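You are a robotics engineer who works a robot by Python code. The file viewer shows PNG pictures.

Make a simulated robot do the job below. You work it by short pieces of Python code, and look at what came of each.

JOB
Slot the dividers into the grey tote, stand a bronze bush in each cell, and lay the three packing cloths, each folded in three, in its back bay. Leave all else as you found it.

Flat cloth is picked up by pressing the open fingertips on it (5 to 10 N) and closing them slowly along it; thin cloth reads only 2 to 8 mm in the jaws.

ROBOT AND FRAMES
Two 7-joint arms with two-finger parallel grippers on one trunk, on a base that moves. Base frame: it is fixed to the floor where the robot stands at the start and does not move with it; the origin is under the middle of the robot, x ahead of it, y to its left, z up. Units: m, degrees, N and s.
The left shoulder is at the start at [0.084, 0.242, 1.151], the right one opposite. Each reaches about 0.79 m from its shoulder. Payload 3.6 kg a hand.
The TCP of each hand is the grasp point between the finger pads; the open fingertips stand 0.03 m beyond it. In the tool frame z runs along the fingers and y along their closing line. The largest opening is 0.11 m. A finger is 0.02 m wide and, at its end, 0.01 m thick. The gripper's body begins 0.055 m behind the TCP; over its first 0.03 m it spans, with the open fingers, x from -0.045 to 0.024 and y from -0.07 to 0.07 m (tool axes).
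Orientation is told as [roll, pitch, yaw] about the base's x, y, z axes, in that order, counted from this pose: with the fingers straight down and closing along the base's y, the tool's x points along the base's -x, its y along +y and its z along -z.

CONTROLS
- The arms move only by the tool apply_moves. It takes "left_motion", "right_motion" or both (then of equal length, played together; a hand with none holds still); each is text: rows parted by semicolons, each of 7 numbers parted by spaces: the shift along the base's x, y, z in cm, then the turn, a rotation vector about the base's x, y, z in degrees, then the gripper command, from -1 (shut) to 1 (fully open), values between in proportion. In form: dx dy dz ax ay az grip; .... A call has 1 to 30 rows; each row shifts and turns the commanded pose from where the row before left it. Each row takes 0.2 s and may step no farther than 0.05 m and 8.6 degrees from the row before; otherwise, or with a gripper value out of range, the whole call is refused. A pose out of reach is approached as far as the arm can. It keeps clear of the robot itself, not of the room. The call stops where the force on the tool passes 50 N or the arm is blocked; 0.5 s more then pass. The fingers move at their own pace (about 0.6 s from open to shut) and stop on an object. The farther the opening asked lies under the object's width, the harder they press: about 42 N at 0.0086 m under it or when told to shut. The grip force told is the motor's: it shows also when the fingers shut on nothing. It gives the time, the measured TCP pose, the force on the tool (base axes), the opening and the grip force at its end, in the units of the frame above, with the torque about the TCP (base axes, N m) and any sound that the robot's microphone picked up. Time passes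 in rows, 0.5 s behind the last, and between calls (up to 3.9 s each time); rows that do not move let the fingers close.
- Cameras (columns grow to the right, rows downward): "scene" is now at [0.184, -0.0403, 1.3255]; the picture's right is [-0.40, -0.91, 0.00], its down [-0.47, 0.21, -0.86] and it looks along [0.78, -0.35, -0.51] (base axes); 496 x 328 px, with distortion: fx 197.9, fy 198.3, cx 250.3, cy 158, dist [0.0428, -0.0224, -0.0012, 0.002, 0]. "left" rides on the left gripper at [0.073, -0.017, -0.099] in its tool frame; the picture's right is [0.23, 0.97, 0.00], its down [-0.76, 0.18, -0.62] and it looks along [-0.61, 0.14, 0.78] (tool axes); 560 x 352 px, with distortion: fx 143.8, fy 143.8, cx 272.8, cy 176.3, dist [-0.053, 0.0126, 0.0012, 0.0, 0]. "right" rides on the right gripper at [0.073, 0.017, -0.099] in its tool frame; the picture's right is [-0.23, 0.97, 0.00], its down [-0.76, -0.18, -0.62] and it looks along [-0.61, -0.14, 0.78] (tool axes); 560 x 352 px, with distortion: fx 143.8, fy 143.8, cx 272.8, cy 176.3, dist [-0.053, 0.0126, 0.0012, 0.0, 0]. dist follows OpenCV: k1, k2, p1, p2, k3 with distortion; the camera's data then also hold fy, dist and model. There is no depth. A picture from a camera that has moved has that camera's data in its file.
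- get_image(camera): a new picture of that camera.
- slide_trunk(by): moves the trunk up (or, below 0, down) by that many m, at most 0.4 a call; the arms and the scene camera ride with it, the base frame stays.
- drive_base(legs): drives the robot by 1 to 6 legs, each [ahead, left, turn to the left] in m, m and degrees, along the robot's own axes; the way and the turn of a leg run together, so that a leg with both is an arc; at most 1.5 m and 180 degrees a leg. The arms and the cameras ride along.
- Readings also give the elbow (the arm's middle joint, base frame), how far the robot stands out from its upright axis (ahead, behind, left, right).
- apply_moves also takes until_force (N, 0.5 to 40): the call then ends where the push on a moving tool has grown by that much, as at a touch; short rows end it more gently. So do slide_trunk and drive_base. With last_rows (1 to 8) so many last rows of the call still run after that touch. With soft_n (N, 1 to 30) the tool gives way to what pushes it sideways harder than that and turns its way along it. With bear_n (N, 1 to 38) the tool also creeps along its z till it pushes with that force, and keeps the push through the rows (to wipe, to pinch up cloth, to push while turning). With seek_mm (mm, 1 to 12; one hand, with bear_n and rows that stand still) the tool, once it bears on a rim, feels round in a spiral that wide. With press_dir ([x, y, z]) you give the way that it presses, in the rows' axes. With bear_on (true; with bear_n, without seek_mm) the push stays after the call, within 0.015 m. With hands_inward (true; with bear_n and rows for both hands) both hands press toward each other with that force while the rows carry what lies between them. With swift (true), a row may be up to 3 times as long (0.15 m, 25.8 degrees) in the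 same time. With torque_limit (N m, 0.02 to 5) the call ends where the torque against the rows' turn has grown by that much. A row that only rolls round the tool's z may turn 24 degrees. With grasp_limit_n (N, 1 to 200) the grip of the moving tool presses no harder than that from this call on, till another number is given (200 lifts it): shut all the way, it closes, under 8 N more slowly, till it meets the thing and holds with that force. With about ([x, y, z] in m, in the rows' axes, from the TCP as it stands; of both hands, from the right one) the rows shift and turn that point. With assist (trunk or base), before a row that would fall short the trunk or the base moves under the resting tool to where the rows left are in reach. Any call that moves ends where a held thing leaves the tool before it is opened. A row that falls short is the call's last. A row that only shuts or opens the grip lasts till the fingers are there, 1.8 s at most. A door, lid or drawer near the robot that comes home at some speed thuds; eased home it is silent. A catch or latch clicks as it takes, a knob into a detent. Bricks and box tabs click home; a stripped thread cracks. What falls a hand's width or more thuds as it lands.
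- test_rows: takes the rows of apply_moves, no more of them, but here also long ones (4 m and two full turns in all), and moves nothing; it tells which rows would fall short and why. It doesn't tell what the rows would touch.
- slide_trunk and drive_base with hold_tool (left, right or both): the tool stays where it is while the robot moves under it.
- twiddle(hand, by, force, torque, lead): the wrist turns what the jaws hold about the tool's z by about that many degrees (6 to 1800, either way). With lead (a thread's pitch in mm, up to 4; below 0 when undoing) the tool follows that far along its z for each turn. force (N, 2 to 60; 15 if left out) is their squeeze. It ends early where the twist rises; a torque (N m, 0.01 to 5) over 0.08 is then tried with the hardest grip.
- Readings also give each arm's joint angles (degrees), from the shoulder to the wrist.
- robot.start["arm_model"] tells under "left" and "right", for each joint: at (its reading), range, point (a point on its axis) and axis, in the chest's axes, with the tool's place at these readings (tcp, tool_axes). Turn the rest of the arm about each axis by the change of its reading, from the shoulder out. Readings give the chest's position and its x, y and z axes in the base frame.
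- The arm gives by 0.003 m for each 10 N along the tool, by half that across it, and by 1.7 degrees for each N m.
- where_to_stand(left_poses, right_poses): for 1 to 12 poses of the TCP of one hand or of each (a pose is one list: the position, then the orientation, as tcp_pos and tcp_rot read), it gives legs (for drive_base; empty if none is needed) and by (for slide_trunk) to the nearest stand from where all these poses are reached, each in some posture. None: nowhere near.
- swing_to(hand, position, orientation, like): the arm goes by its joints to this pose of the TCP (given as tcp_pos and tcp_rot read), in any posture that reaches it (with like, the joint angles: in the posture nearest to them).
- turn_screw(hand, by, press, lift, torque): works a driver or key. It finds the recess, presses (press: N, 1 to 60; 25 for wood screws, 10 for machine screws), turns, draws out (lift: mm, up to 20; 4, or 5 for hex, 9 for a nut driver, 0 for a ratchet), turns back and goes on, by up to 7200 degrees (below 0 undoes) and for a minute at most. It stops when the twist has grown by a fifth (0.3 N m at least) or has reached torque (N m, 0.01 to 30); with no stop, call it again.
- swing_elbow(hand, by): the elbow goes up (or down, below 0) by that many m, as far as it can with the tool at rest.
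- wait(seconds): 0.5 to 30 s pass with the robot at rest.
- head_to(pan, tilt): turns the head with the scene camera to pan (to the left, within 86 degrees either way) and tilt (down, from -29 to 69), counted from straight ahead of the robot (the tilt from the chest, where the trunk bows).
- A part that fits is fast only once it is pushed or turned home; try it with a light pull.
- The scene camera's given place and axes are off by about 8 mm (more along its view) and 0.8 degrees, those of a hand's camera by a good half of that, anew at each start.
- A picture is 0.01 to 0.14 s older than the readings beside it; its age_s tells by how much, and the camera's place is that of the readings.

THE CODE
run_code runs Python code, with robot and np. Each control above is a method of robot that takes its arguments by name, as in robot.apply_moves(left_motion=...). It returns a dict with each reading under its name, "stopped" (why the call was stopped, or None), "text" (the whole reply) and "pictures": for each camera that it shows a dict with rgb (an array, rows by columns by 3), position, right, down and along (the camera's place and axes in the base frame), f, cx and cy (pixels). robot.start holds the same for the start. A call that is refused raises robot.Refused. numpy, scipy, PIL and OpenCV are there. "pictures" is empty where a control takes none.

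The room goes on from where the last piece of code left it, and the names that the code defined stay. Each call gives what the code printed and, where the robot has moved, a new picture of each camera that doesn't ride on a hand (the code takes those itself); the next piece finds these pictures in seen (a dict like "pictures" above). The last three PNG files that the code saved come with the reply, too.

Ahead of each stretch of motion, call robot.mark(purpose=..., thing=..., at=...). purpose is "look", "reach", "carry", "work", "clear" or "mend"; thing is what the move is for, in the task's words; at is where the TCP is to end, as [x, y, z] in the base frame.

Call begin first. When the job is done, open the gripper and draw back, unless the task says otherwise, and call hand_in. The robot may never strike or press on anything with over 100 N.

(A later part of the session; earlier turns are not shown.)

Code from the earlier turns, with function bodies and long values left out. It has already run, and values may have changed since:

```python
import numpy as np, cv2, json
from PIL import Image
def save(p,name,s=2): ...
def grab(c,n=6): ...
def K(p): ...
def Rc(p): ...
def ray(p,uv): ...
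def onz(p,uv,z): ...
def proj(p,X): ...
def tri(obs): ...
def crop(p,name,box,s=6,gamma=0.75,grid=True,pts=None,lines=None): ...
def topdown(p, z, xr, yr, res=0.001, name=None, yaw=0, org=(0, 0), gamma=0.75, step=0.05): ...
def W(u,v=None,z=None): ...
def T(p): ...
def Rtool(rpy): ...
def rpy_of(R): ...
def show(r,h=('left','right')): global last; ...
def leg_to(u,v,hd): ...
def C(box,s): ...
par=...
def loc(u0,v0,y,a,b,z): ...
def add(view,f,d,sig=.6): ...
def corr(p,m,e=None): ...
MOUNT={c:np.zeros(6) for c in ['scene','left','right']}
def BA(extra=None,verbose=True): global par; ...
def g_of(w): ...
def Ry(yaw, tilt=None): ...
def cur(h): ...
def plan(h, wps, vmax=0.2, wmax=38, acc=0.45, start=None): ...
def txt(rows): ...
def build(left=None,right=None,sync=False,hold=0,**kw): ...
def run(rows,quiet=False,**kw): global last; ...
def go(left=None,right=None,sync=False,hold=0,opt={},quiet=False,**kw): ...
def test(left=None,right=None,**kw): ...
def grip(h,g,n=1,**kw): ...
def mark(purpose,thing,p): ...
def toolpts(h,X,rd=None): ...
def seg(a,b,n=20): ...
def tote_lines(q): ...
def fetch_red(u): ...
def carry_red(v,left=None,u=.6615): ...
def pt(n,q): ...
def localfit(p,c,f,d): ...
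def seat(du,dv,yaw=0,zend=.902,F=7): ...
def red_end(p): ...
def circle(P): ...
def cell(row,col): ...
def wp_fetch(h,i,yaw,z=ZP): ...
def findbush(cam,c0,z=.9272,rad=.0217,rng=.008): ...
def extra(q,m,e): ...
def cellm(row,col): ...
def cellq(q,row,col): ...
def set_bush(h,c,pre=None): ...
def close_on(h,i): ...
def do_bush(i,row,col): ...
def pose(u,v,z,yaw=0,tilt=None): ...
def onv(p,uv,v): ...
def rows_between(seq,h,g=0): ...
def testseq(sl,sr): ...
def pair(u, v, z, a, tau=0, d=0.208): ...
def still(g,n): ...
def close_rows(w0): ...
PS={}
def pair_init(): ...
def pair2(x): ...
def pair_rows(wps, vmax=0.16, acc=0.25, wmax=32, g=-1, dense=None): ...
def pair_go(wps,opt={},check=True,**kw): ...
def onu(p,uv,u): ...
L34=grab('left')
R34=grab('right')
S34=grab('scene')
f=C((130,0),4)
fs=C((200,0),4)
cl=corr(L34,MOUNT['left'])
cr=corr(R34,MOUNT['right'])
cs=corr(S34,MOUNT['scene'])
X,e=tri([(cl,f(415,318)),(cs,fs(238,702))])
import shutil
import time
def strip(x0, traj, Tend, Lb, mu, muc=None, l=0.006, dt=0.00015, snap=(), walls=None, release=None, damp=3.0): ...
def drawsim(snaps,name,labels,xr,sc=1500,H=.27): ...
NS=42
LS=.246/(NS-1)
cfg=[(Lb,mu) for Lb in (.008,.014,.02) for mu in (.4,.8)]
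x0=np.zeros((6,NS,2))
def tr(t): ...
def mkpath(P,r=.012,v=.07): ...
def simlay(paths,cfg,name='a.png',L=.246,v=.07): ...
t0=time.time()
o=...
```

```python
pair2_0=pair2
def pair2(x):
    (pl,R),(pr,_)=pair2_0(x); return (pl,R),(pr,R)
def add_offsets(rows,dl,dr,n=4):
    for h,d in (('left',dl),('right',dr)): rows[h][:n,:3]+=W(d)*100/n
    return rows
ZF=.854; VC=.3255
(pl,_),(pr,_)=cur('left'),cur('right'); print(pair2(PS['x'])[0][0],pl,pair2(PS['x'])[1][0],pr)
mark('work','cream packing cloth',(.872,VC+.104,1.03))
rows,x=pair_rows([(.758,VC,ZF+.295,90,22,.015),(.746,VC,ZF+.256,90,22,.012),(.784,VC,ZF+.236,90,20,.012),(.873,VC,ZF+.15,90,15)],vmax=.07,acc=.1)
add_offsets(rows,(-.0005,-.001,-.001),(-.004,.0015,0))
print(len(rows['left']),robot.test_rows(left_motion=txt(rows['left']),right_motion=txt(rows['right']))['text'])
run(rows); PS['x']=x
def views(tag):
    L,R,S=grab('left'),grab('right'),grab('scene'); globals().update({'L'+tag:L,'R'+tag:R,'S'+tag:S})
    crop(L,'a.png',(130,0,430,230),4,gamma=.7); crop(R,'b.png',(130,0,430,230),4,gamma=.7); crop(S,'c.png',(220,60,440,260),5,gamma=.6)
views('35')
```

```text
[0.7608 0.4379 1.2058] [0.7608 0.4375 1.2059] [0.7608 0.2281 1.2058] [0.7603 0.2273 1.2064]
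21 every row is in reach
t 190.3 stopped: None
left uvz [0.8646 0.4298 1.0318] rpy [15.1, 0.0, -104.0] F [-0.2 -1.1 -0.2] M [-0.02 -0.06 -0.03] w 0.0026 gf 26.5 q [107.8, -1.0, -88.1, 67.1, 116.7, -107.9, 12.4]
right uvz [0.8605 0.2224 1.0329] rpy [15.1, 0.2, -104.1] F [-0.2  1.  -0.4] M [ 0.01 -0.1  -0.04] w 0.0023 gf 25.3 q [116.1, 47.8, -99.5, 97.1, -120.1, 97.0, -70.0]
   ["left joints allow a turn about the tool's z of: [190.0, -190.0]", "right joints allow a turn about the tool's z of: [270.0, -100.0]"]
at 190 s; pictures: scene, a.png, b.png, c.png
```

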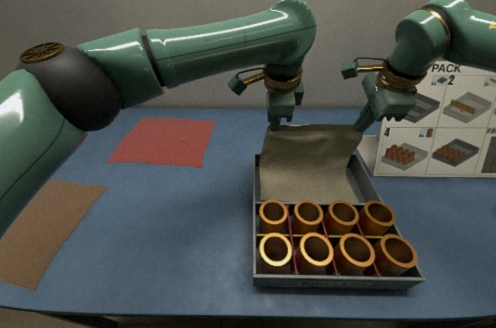

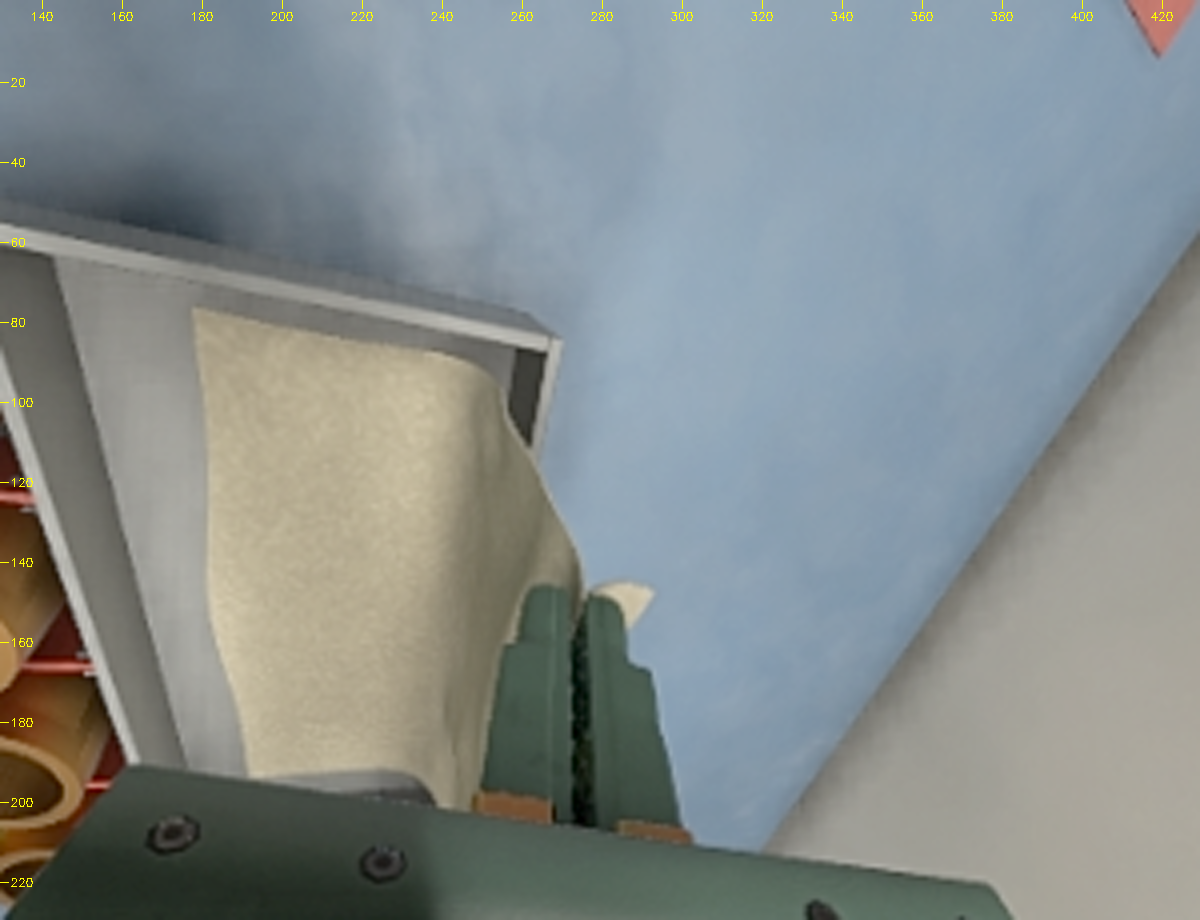

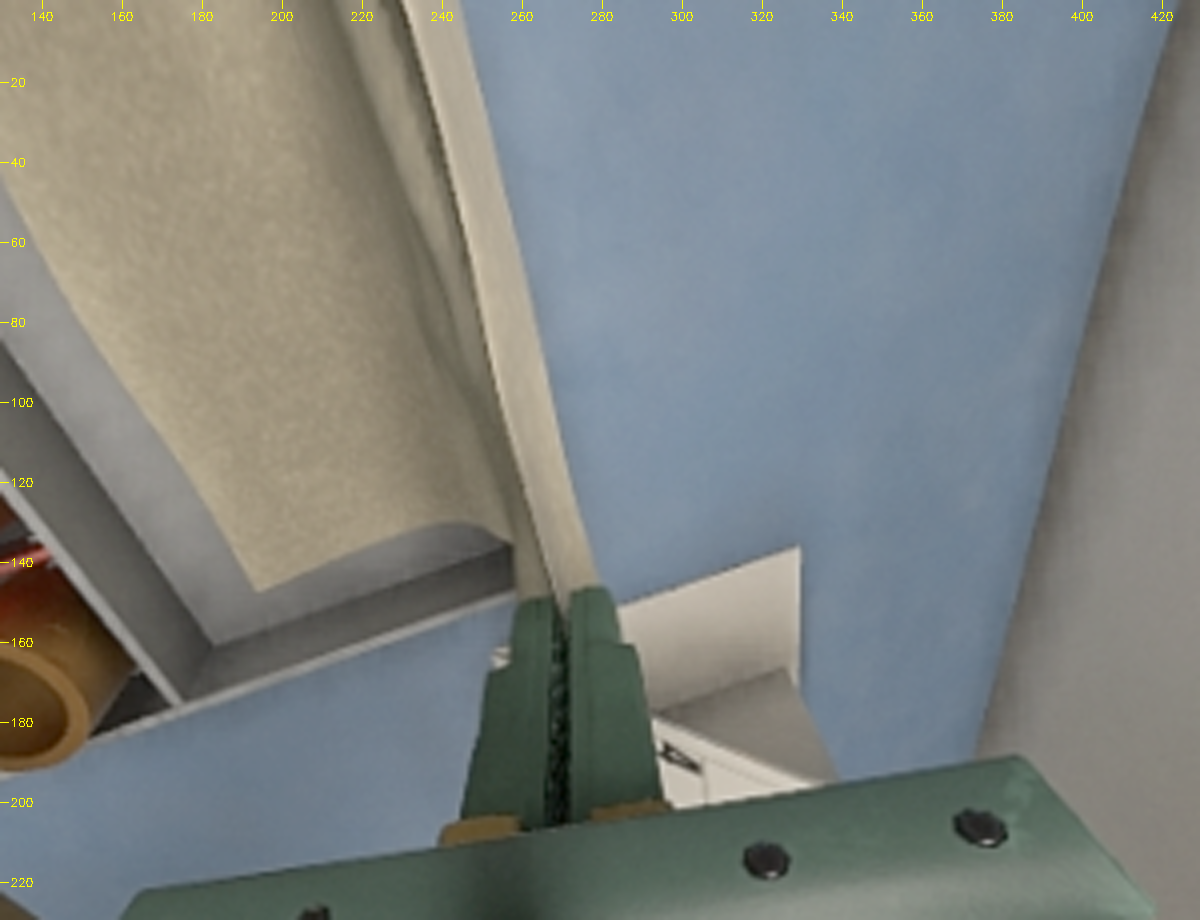

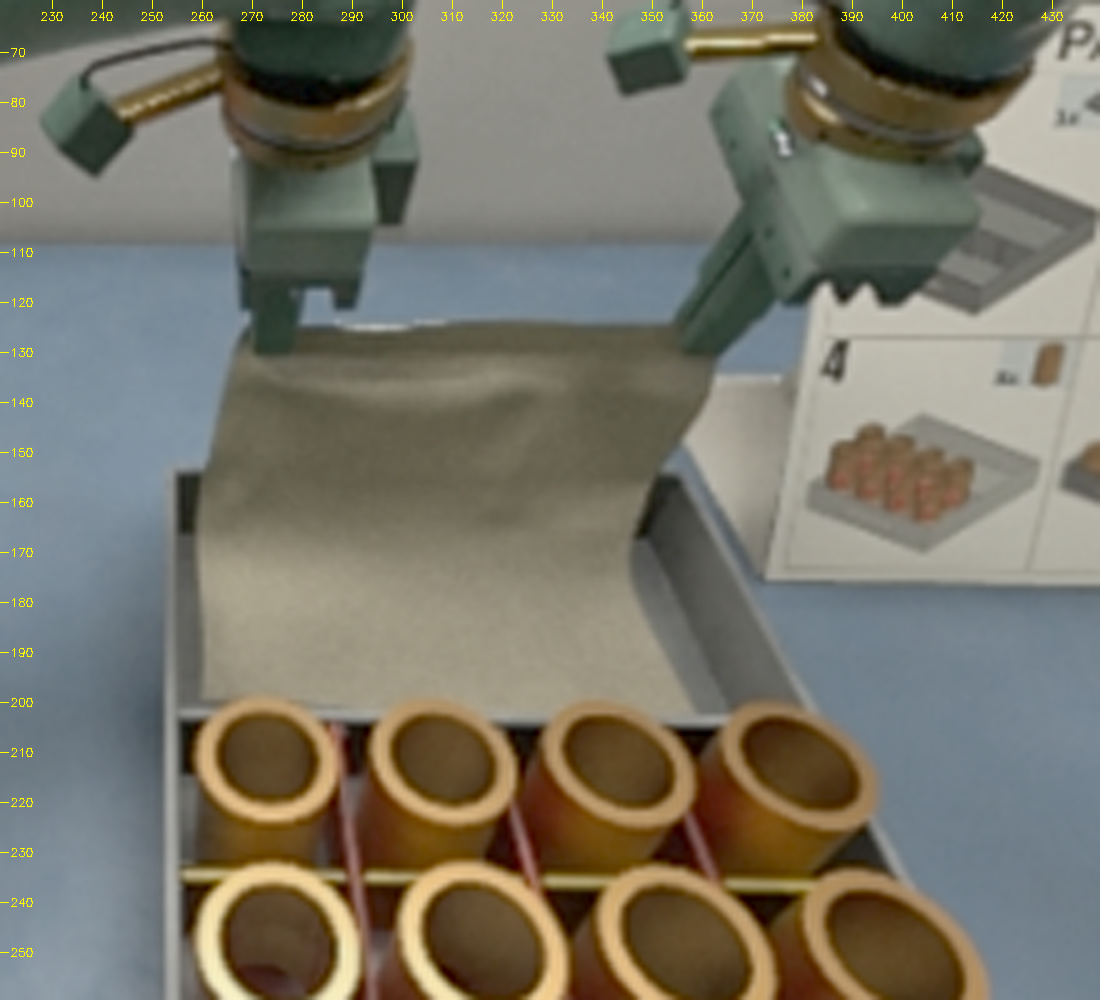

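```python
f=C((130,0),4); cl=corr(L35,MOUNT['left']); cr=corr(R35,MOUNT['right'])
print('L edge',T(onz(cl,[f(192,307),f(207,450),f(208,590),f(232,680),f(249,777),f(400,347),f(370,769)],.8555)))
print('L walls',T(onz(cl,[f(55,258),f(120,520),f(186,765),f(515,350)],.854)))
print('R edge',T(onz(cr,[f(5,185),f(80,315),f(170,440),f(258,592),f(410,532)],.8555)))
print('R walls',T(onz(cr,[f(5,345),f(216,645),f(505,547)],.854)))
```

```text
L edge [[0.7595 0.4631 0.8555]
 [0.7578 0.4123 0.8555]
 [0.7492 0.3463 0.8555]
 [0.7528 0.2922 0.8555]
 [0.7525 0.2165 0.8555]
 [0.832  0.4625 0.8555]
 [0.8235 0.2209 0.8555]]
L walls [[0.7201 0.4699 0.854 ]
 [0.7195 0.3776 0.854 ]
 [0.7198 0.2267 0.854 ]
 [0.878  0.4695 0.854 ]]
R edge [[0.7465 0.3603 0.8555]
 [0.7445 0.3247 0.8555]
 [0.749  0.2791 0.8555]
 [0.7473 0.2093 0.8555]
 [0.8242 0.2131 0.8555]]
R walls [[0.715  0.3231 0.854 ]
 [0.715  0.1911 0.854 ]
 [0.8651 0.1909 0.854 ]]
at 190 s; pictures: none, as the robot has not moved
```

```python
o=simlay([[(.746,.256),(.784,.236),(.876,.148),(.738,.057),(.785,.03),(.799,.012)]],[(.008,.8),(.014,.8),(.02,.8)],name='sim.png')
mark('work','cream packing cloth',(.799,VC+.104,.896))
pair_go([(.738,VC,ZF+.057,90,0,.012),(.785,VC,ZF+.03,90,0,.012),(.799,VC,ZF+.012,90,0)],vmax=.07,acc=.1)
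views('36')
```

```text
0 (0.008, 0.8) end 0.755  crease1 s 0.102 u 0.856  crease2 s 0.204 u 0.760  top edge u 0.853  hmax 0.012
0 (0.014, 0.8) end 0.756  crease1 s 0.102 u 0.853  crease2 s 0.204 u 0.760  top edge u 0.853  hmax 0.017
0 (0.02, 0.8) end 0.755  crease1 s 0.102 u 0.849  crease2 s 0.204 u 0.762  top edge u 0.853  hmax 0.022
rows 20
t 194.8 stopped: None
left uvz [0.7982 0.4306 0.8953] rpy [0.1, -0.3, -104.2] F [ 0.1 -1.5  0. ] M [-0.03 -0.02 -0.01] w 0.0026 gf 26.3 q [94.0, 0.9, -93.1, 73.0, 116.7, -102.3, 14.0]
right uvz [0.7941 0.222  0.8973] rpy [0.1, 0.2, -103.9] F [-0.9  1.3  2. ] M [ 0.09 -0.05  0.  ] w 0.0023 gf 25.4 q [102.2, 49.8, -103.6, 101.9, -119.0, 92.7, -65.5]
   ["left joints allow a turn about the tool's z of: [200.0, -190.0]", "right joints allow a turn about the tool's z of: [260.0, -110.0]"]
at 195 s; pictures: scene, a.png, b.png, c.png
```

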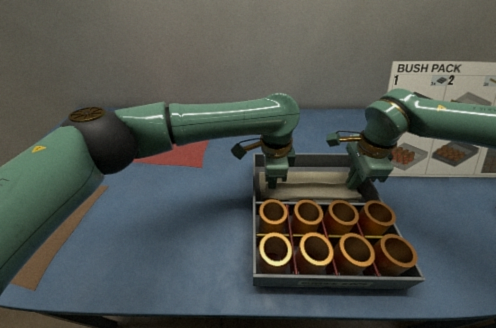

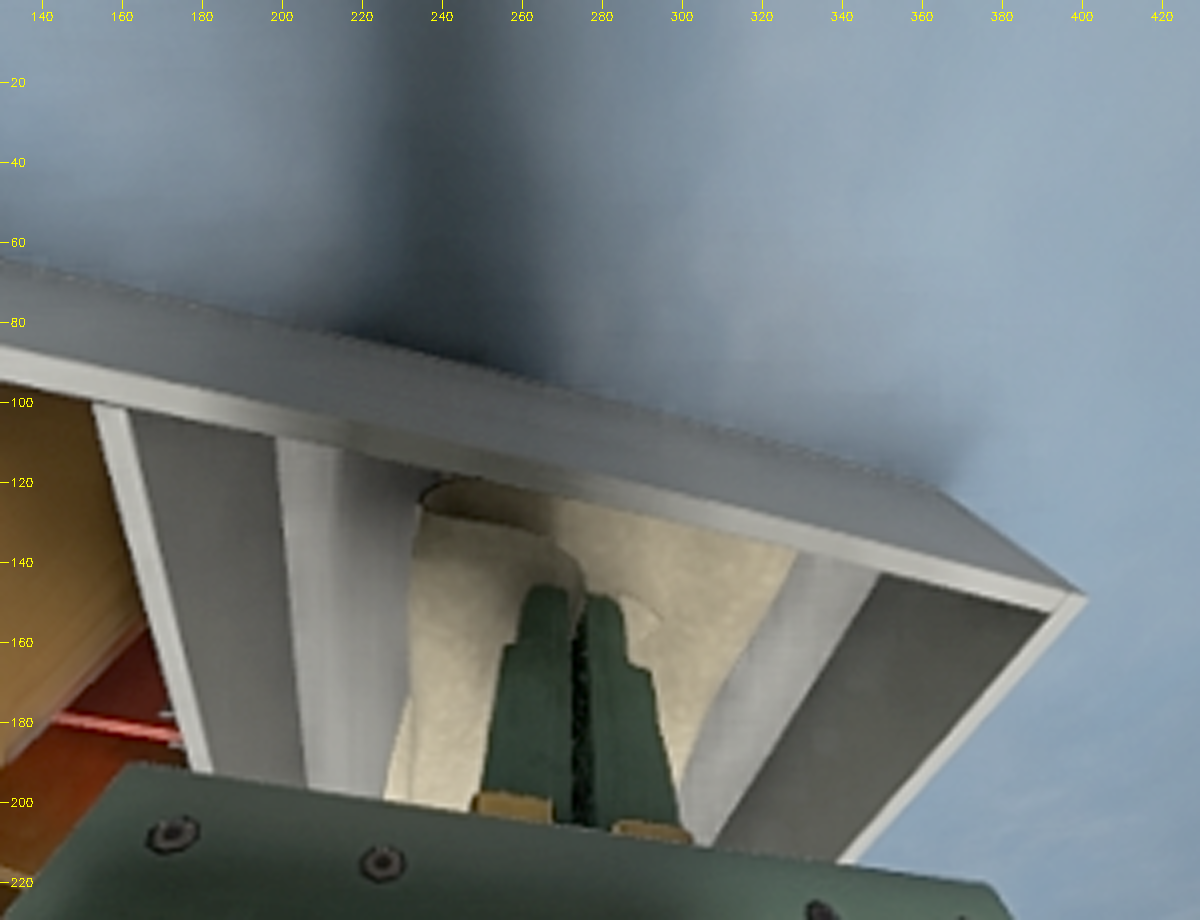

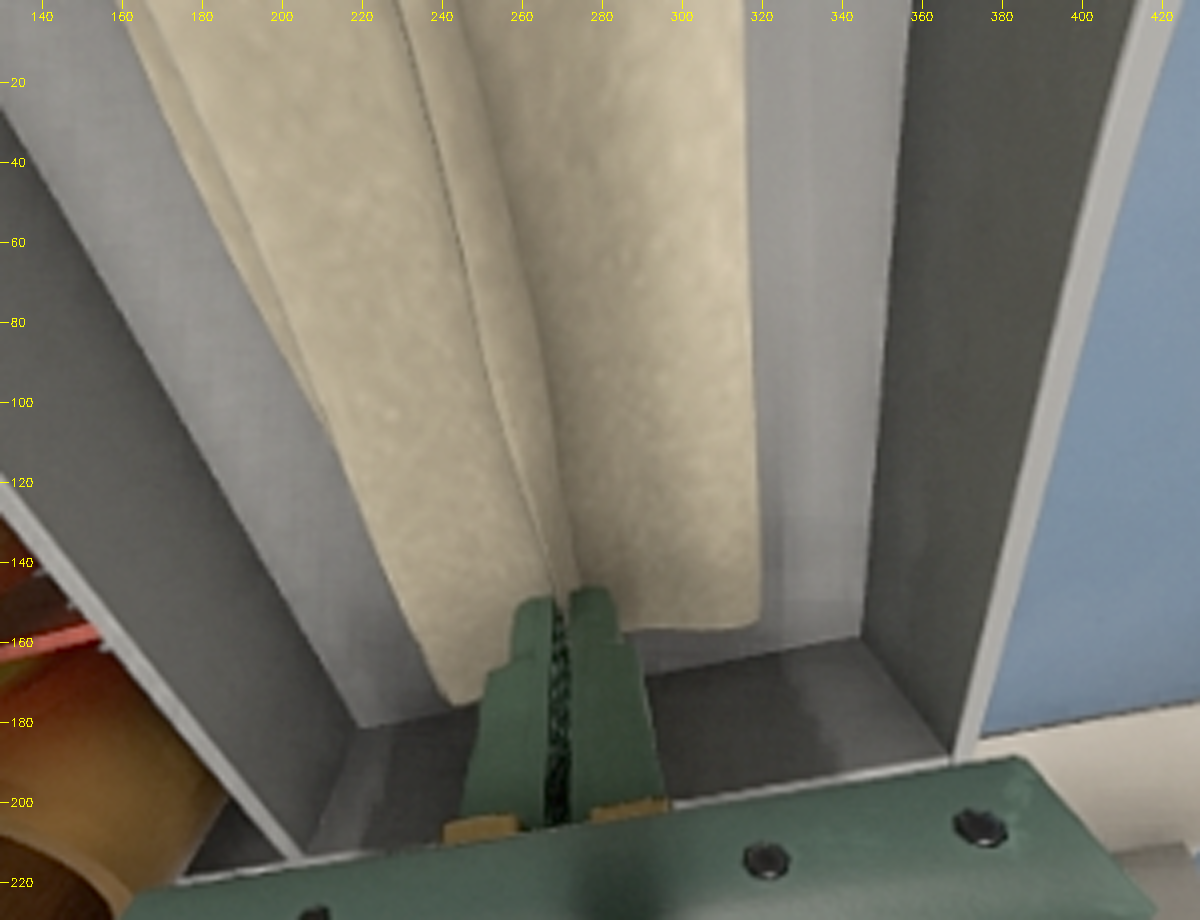

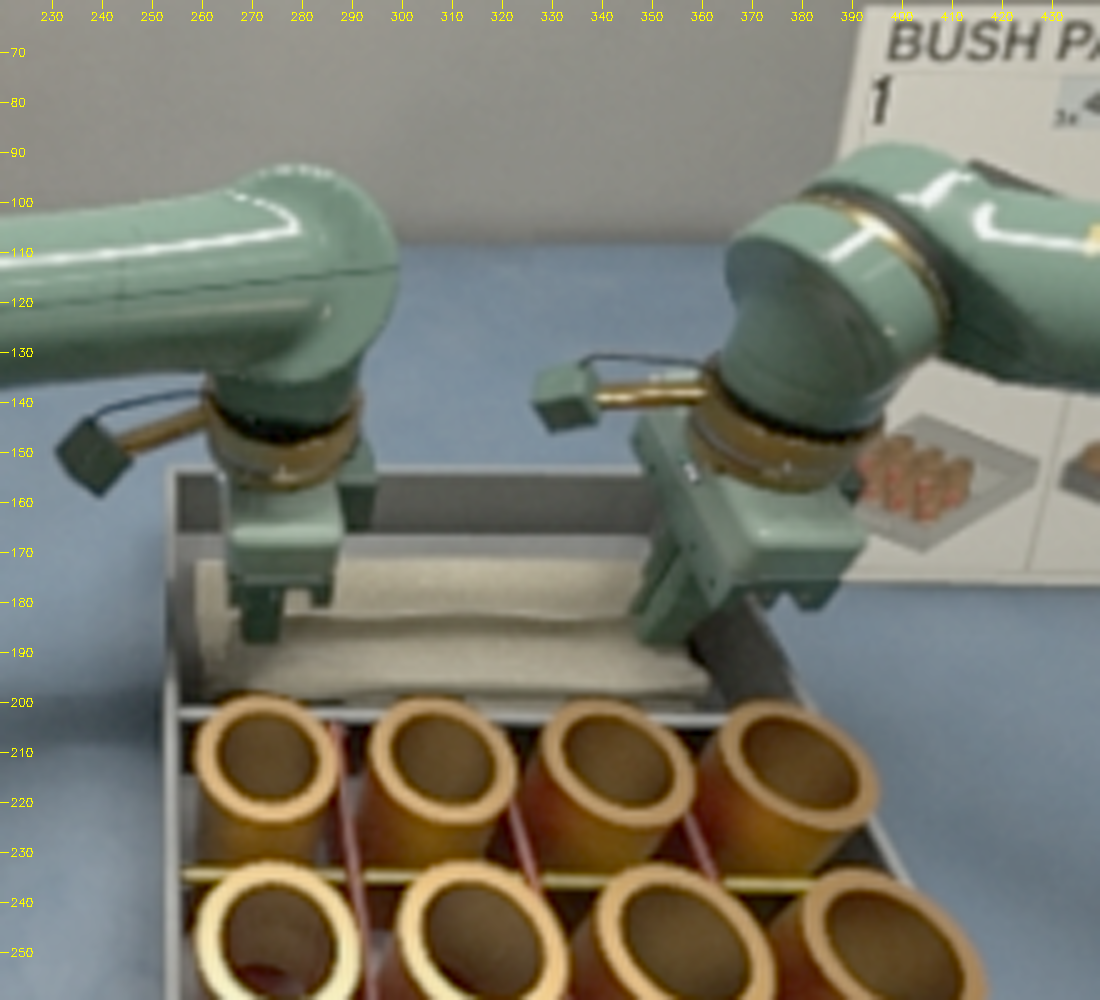

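```python
f=C((130,0),4); cl=corr(L36,MOUNT['left']); cr=corr(R36,MOUNT['right'])
print('R far',T(onz(cr,[f(743,5),f(755,400),f(760,615)],.863))[:,:2].tolist(),'near',T(onz(cr,[f(150,5),f(325,420),f(450,703)],.865))[:,:2].tolist())
print('L far',T(onz(cl,[f(797,552),f(730,670),f(685,780)],.861))[:,:2].tolist(),'near',T(onz(cl,[f(418,500),f(410,690),f(411,795)],.863))[:,:2].tolist())
def spread_rows(w1=.044,n=7):
    ws=np.linspace(.003,w1,n+1)
    return np.array([np.r_[np.zeros(6),-1]]*2+[np.r_[W((ws[i+1]-ws[i])/2,0,0)*100,0,0,0,g_of(ws[i+1])] for i in range(n)])
rows=spread_rows(); rl=rows.copy(); rl[0,2]=-.15
r=run({'left':rl,'right':rows},bear_n=3)
views('37')
```

```text
R far [[0.8442139129521917, 0.32258619912173614], [0.8435949630235213, 0.26448569056344096], [0.8429636318140521, 0.21101780576874132]] near [[0.75469674618062, 0.3424509480913597], [0.7531504481617176, 0.28159146883694913], [0.7526981762040711, 0.20247858549535613]]
L far [[0.8498559703696215, 0.4610354042323305], [0.8474333583500894, 0.4231280958040569], [0.8503839340274784, 0.3767692180114561]] near [[0.7570187653659928, 0.4538961379077884], [0.7579626005948344, 0.396770410045301], [0.7603015931060663, 0.35053900249593933]]
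t 197.0 stopped: None
left uvz [0.819  0.4309 0.8882] rpy [-0.1, -0.2, -104.2] F [-0.2 -0.   0.5] M [ 0.    0.   -0.01] w 0.0439 gf 0.0 q [92.8, -1.1, -92.2, 65.9, 115.9, -102.3, 9.1]
right uvz [0.8147 0.2222 0.8926] rpy [0.2, -0.1, -104.2] F [-0.   0.1 -0.3] M [-0.02 -0.01  0.01] w 0.0439 gf 0.1 q [101.5, 47.0, -103.5, 96.3, -118.3, 92.2, -67.8]
   ["left joints allow a turn about the tool's z of: [190.0, -190.0]", "right joints allow a turn about the tool's z of: [260.0, -110.0]"]
at 197 s; pictures: scene, a.png, b.png, c.png
```

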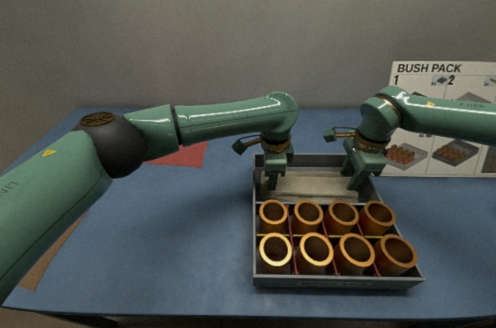

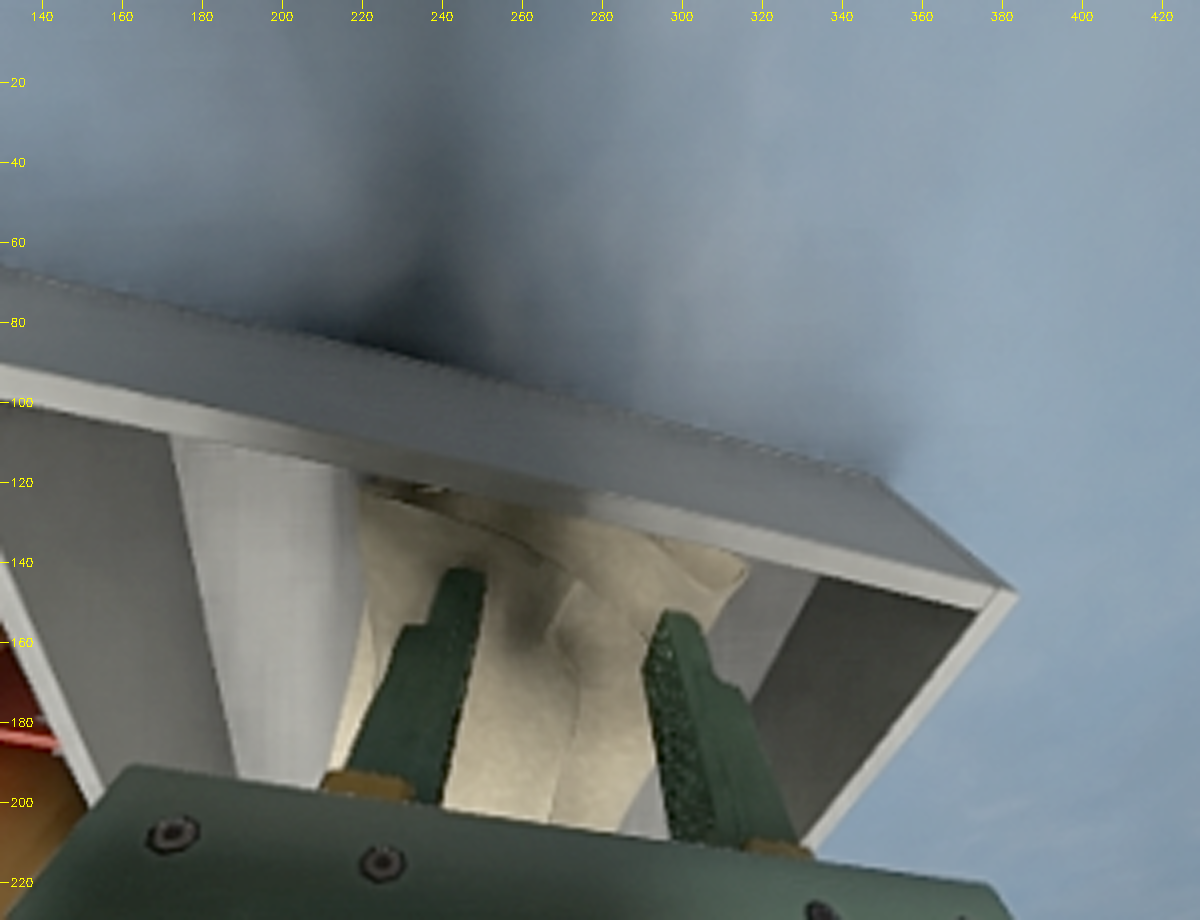

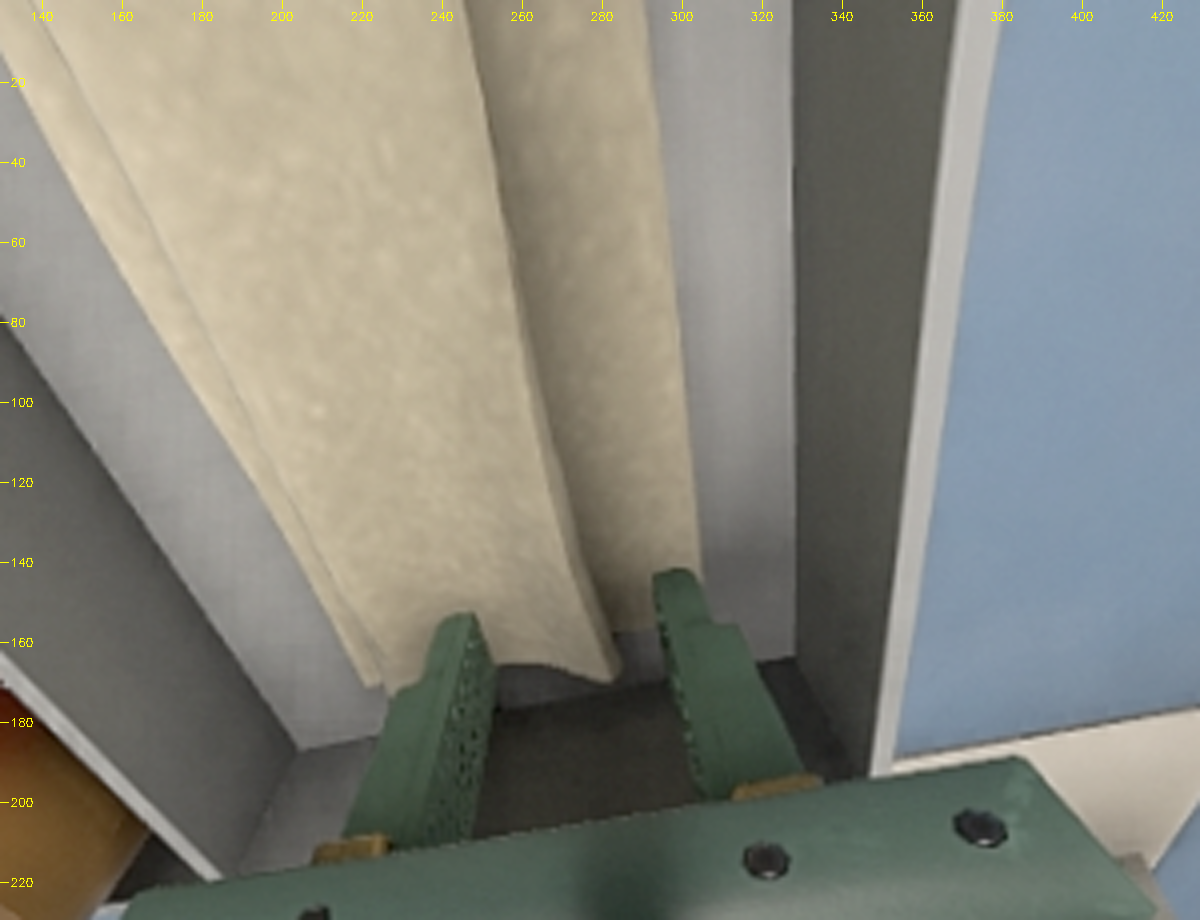

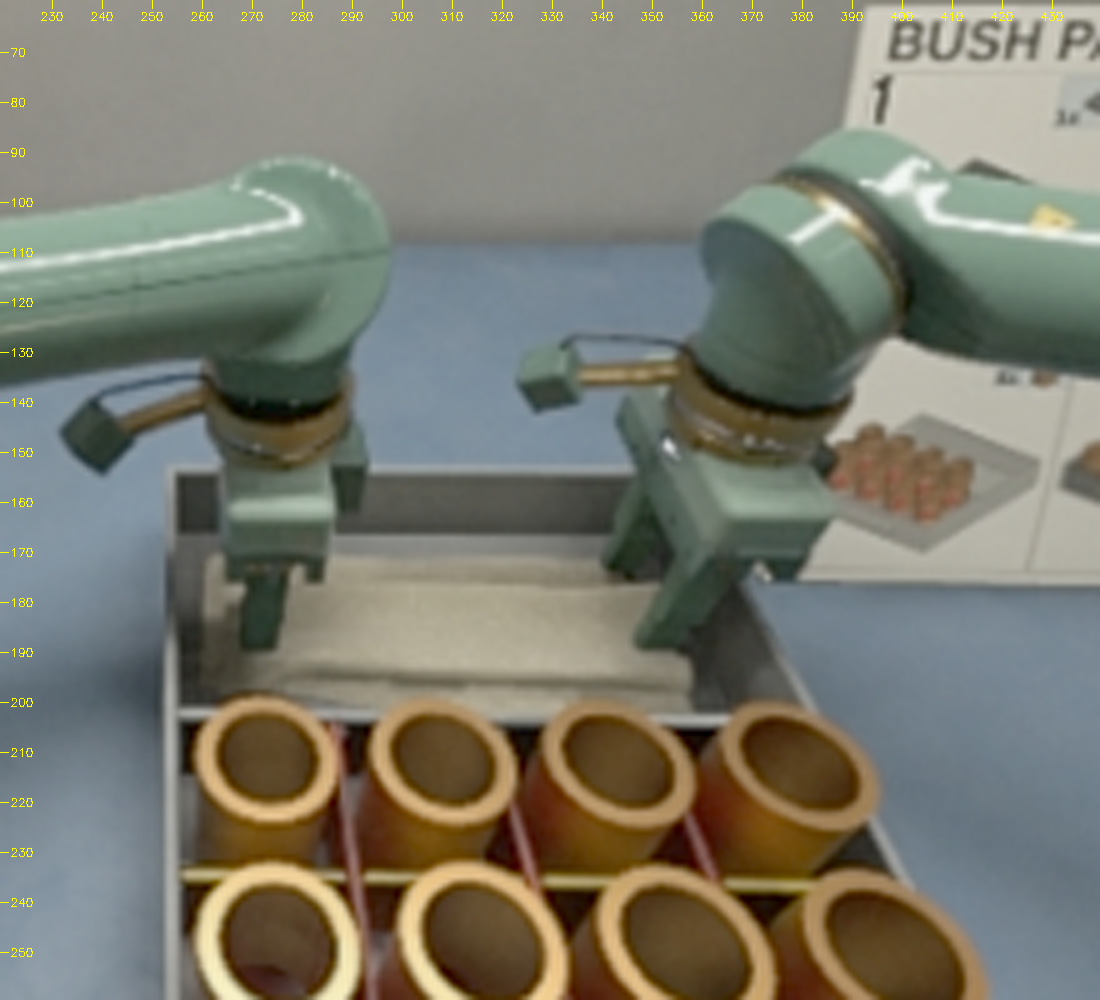

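```python
def cropc(p,name,box,s=8,lo=2,hi=99.5,**kw):
    q=dict(p); x0,y0,x1,y1=box; g=p['rgb'].astype(float); sub=g[y0:y1,x0:x1].mean(-1)
    a,b=np.percentile(sub,[lo,hi]); q['rgb']=np.clip((g-a)/(b*1.08-a)*255,0,255).astype(np.uint8); crop(q,name,box,s,gamma=1.2,**kw)
L37=grab('left',20); R37=grab('right',20); S37=grab('scene',20)
cropc(L37,'a.png',(205,105,330,215),10,lo=20); cropc(R37,'b.png',(190,80,330,190),9,lo=20); cropc(S37,'c.png',(250,155,375,210),11,lo=20)
cr=corr(R37,MOUNT['right']); cl=corr(L37,MOUNT['left'])
print('R top edge',T(onz(cr,[f(465,5),f(535,380),f(620,670)],.868))[:,:2].round(4).tolist(),'near',T(onz(cr,[f(45,15),f(235,390),f(383,680)],.863))[:,:2].round(4).tolist(),'far',T(onz(cr,[f(647,5),f(685,380),f(703,580)],.863))[:,:2].round(4).tolist())
```

```text
R top edge [[0.8234, 0.3294], [0.8204, 0.2796], [0.8242, 0.2083]] near [[0.7611, 0.344], [0.7598, 0.2919], [0.7588, 0.2166]] far [[0.8498, 0.3245], [0.8494, 0.2722], [0.8487, 0.2268]]
at 197 s; pictures: a.png, b.png, c.png
```

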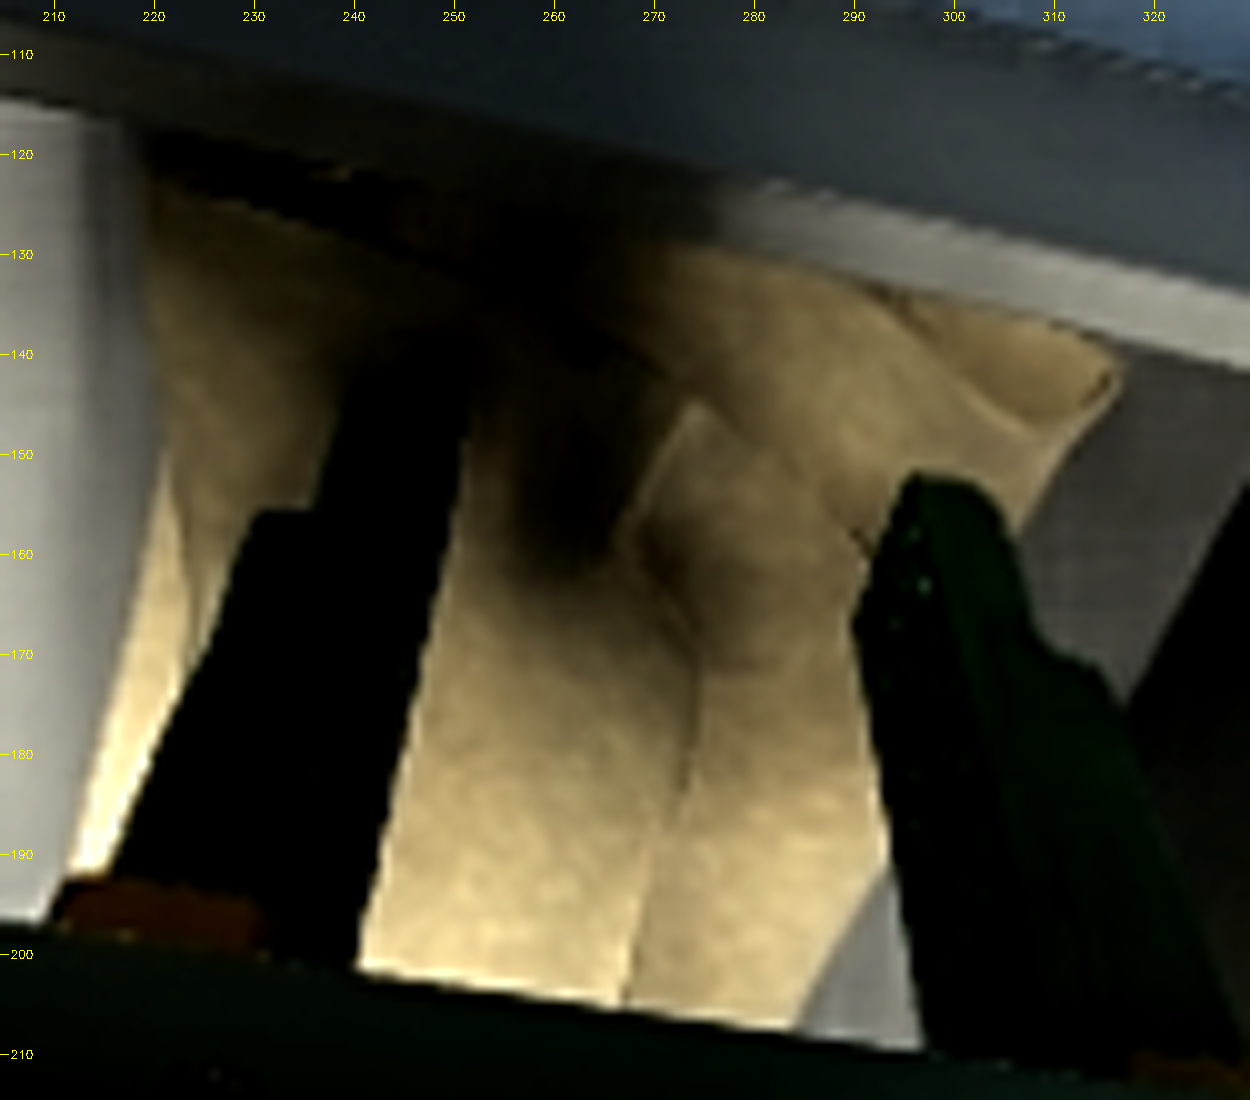

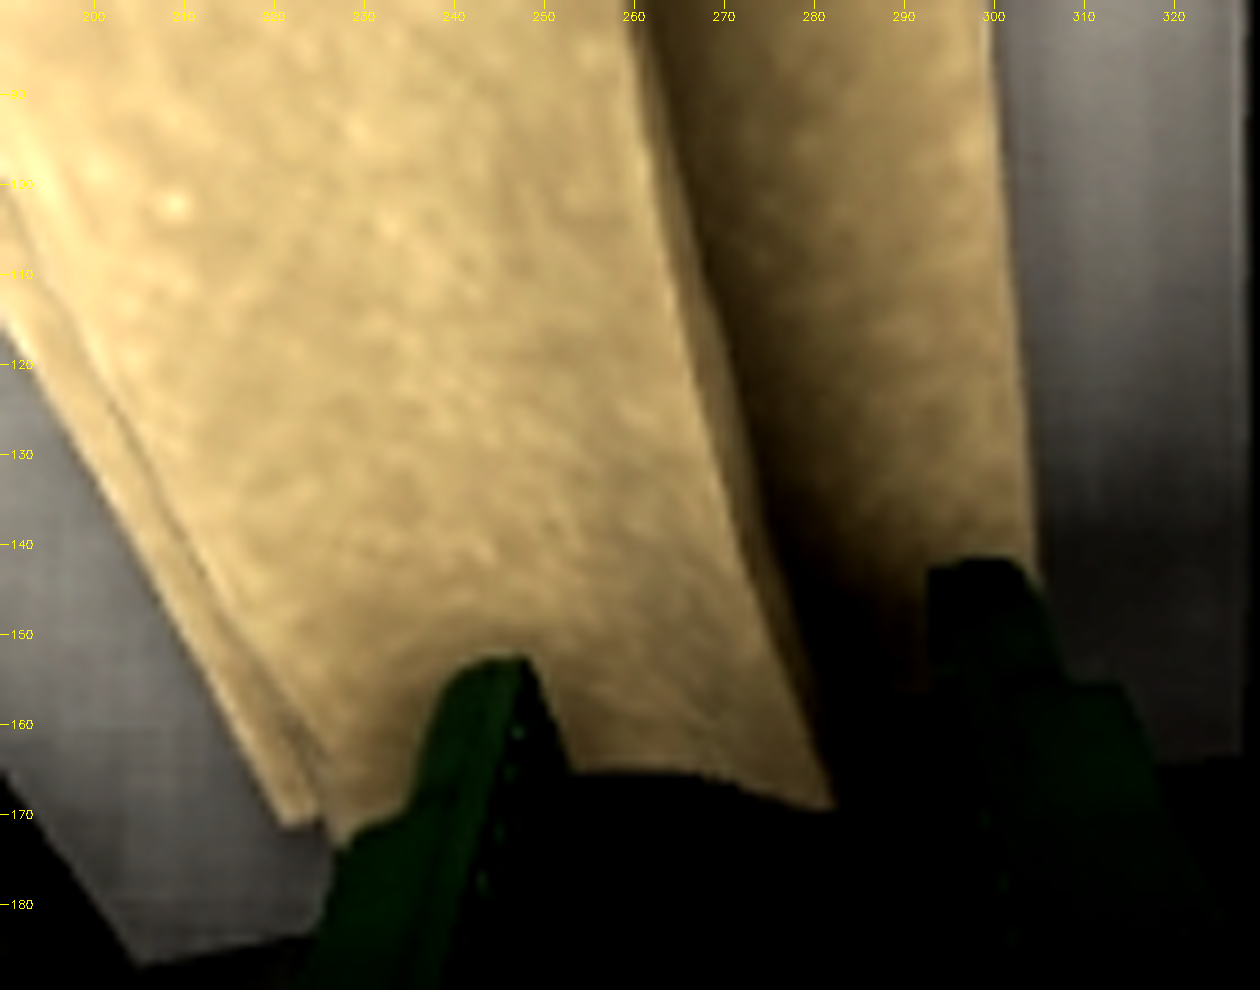

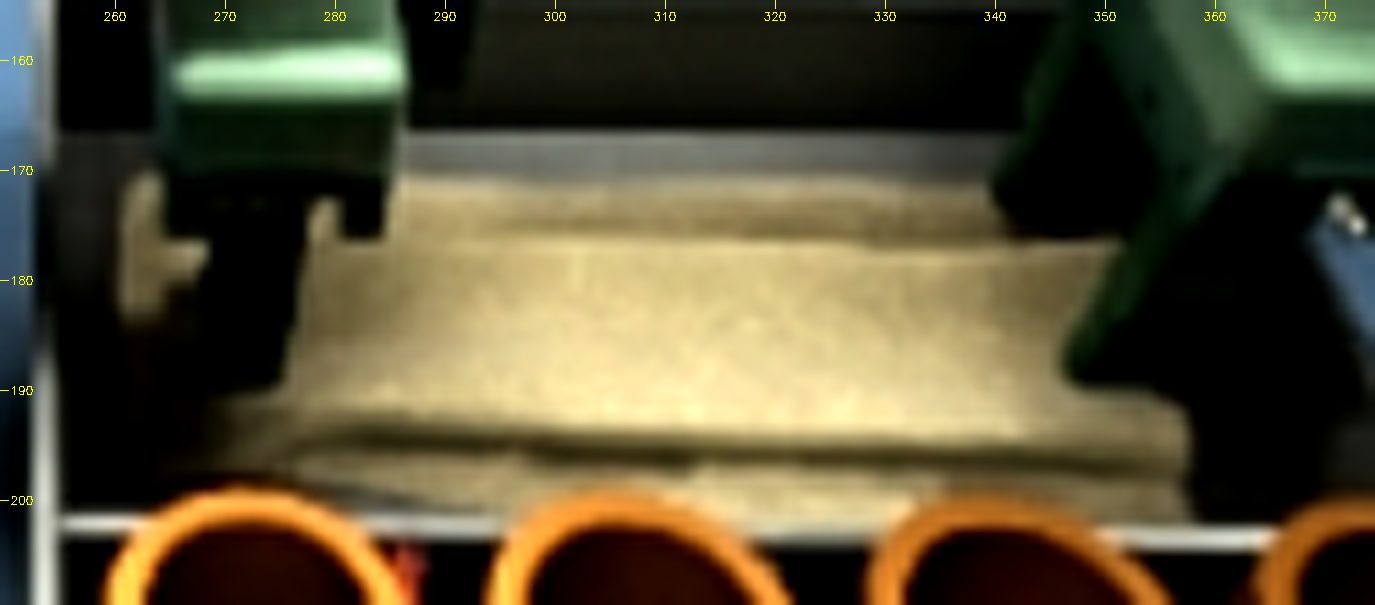

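```python
cs=corr(S37,MOUNT['scene'])
for z in (.862,.868,.874,.88,.886):
    print(z,'scene ridge',T(onz(cs,[(335,177),(310,176.3)],z))[:,:2].round(4).tolist(),'far',T(onz(cs,[(335,171.2)],z))[:,0].round(4),'near',T(onz(cs,[(335,196)],z))[:,0].round(4),'R',T(onz(cr,[f(465,5),f(535,380)],z))[:,:2].round(4).tolist(),'L',T(onz(cl,[(267,205),(274,175),(274,145)],z))[:,:2].round(4).tolist())
print('walls R',T(onz(cr,[f(793,300),f(100,455)],.854))[:,0],'scene',T(onz(cs,[(320,166.3)],.854))[:,0])
g=R37['rgb'].astype(float).mean(-1)
for row in (20,60,100,140):
    c0=int(245+(row-1)*.19); print(row,c0-6,g[row,c0-6:c0+22].round().astype(int))
```

```text
0.862 scene ridge [[0.8295, 0.248], [0.8314, 0.3172]] far [0.8513] near [0.7658] R [[0.8231, 0.3309], [0.8199, 0.2788]] L [[0.8286, 0.3554], [0.826, 0.4085], [0.8176, 0.4448]]
0.868 scene ridge [[0.8245, 0.2513], [0.8264, 0.3195]] far [0.8459] near [0.7617] R [[0.8234, 0.3294], [0.8204, 0.2796]] L [[0.8274, 0.3626], [0.8249, 0.4132], [0.8169, 0.4477]]
0.874 scene ridge [[0.8195, 0.2545], [0.8213, 0.3218]] far [0.8406] near [0.7576] R [[0.8238, 0.3278], [0.8209, 0.2804]] L [[0.8262, 0.3698], [0.8238, 0.4179], [0.8162, 0.4507]]
0.88 scene ridge [[0.8145, 0.2578], [0.8163, 0.3241]] far [0.8353] near [0.7534] R [[0.8242, 0.3262], [0.8214, 0.2812]] L [[0.8249, 0.377], [0.8227, 0.4226], [0.8155, 0.4537]]
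0.886 scene ridge [[0.8094, 0.261], [0.8112, 0.3264]] far [0.83] near [0.7493] R [[0.8246, 0.3246], [0.8219, 0.282]] L [[0.8237, 0.3842], [0.8216, 0.4272], [0.8148, 0.4566]]
walls R [0.8737 0.7158] scene [0.8777]
20 242 [136 133 130 130 130 130 130 119  70  75  78  80  83  85  87  89  92  95  97 100 103 104 105 106 108 112 115 115]
60 250 [130 129 126 122 120 121 108  87  74  71  72  74  74  75  76  80  84  88  91  93  95  94  95  98 102 107 111 112]
100 257 [127 126 131 134 136 118  98  93  85  67  66  68  70  71  72  74  77  78  80  83  85  88  90  93  96  99 101 103]
140 265 [106 105 108 111 111 113 106  73  67  66  54  43  39  41  43  44  46  48  52  56  57  59  62  63  67  69  69  69]
at 197 s; pictures: none, as the robot has not moved
```

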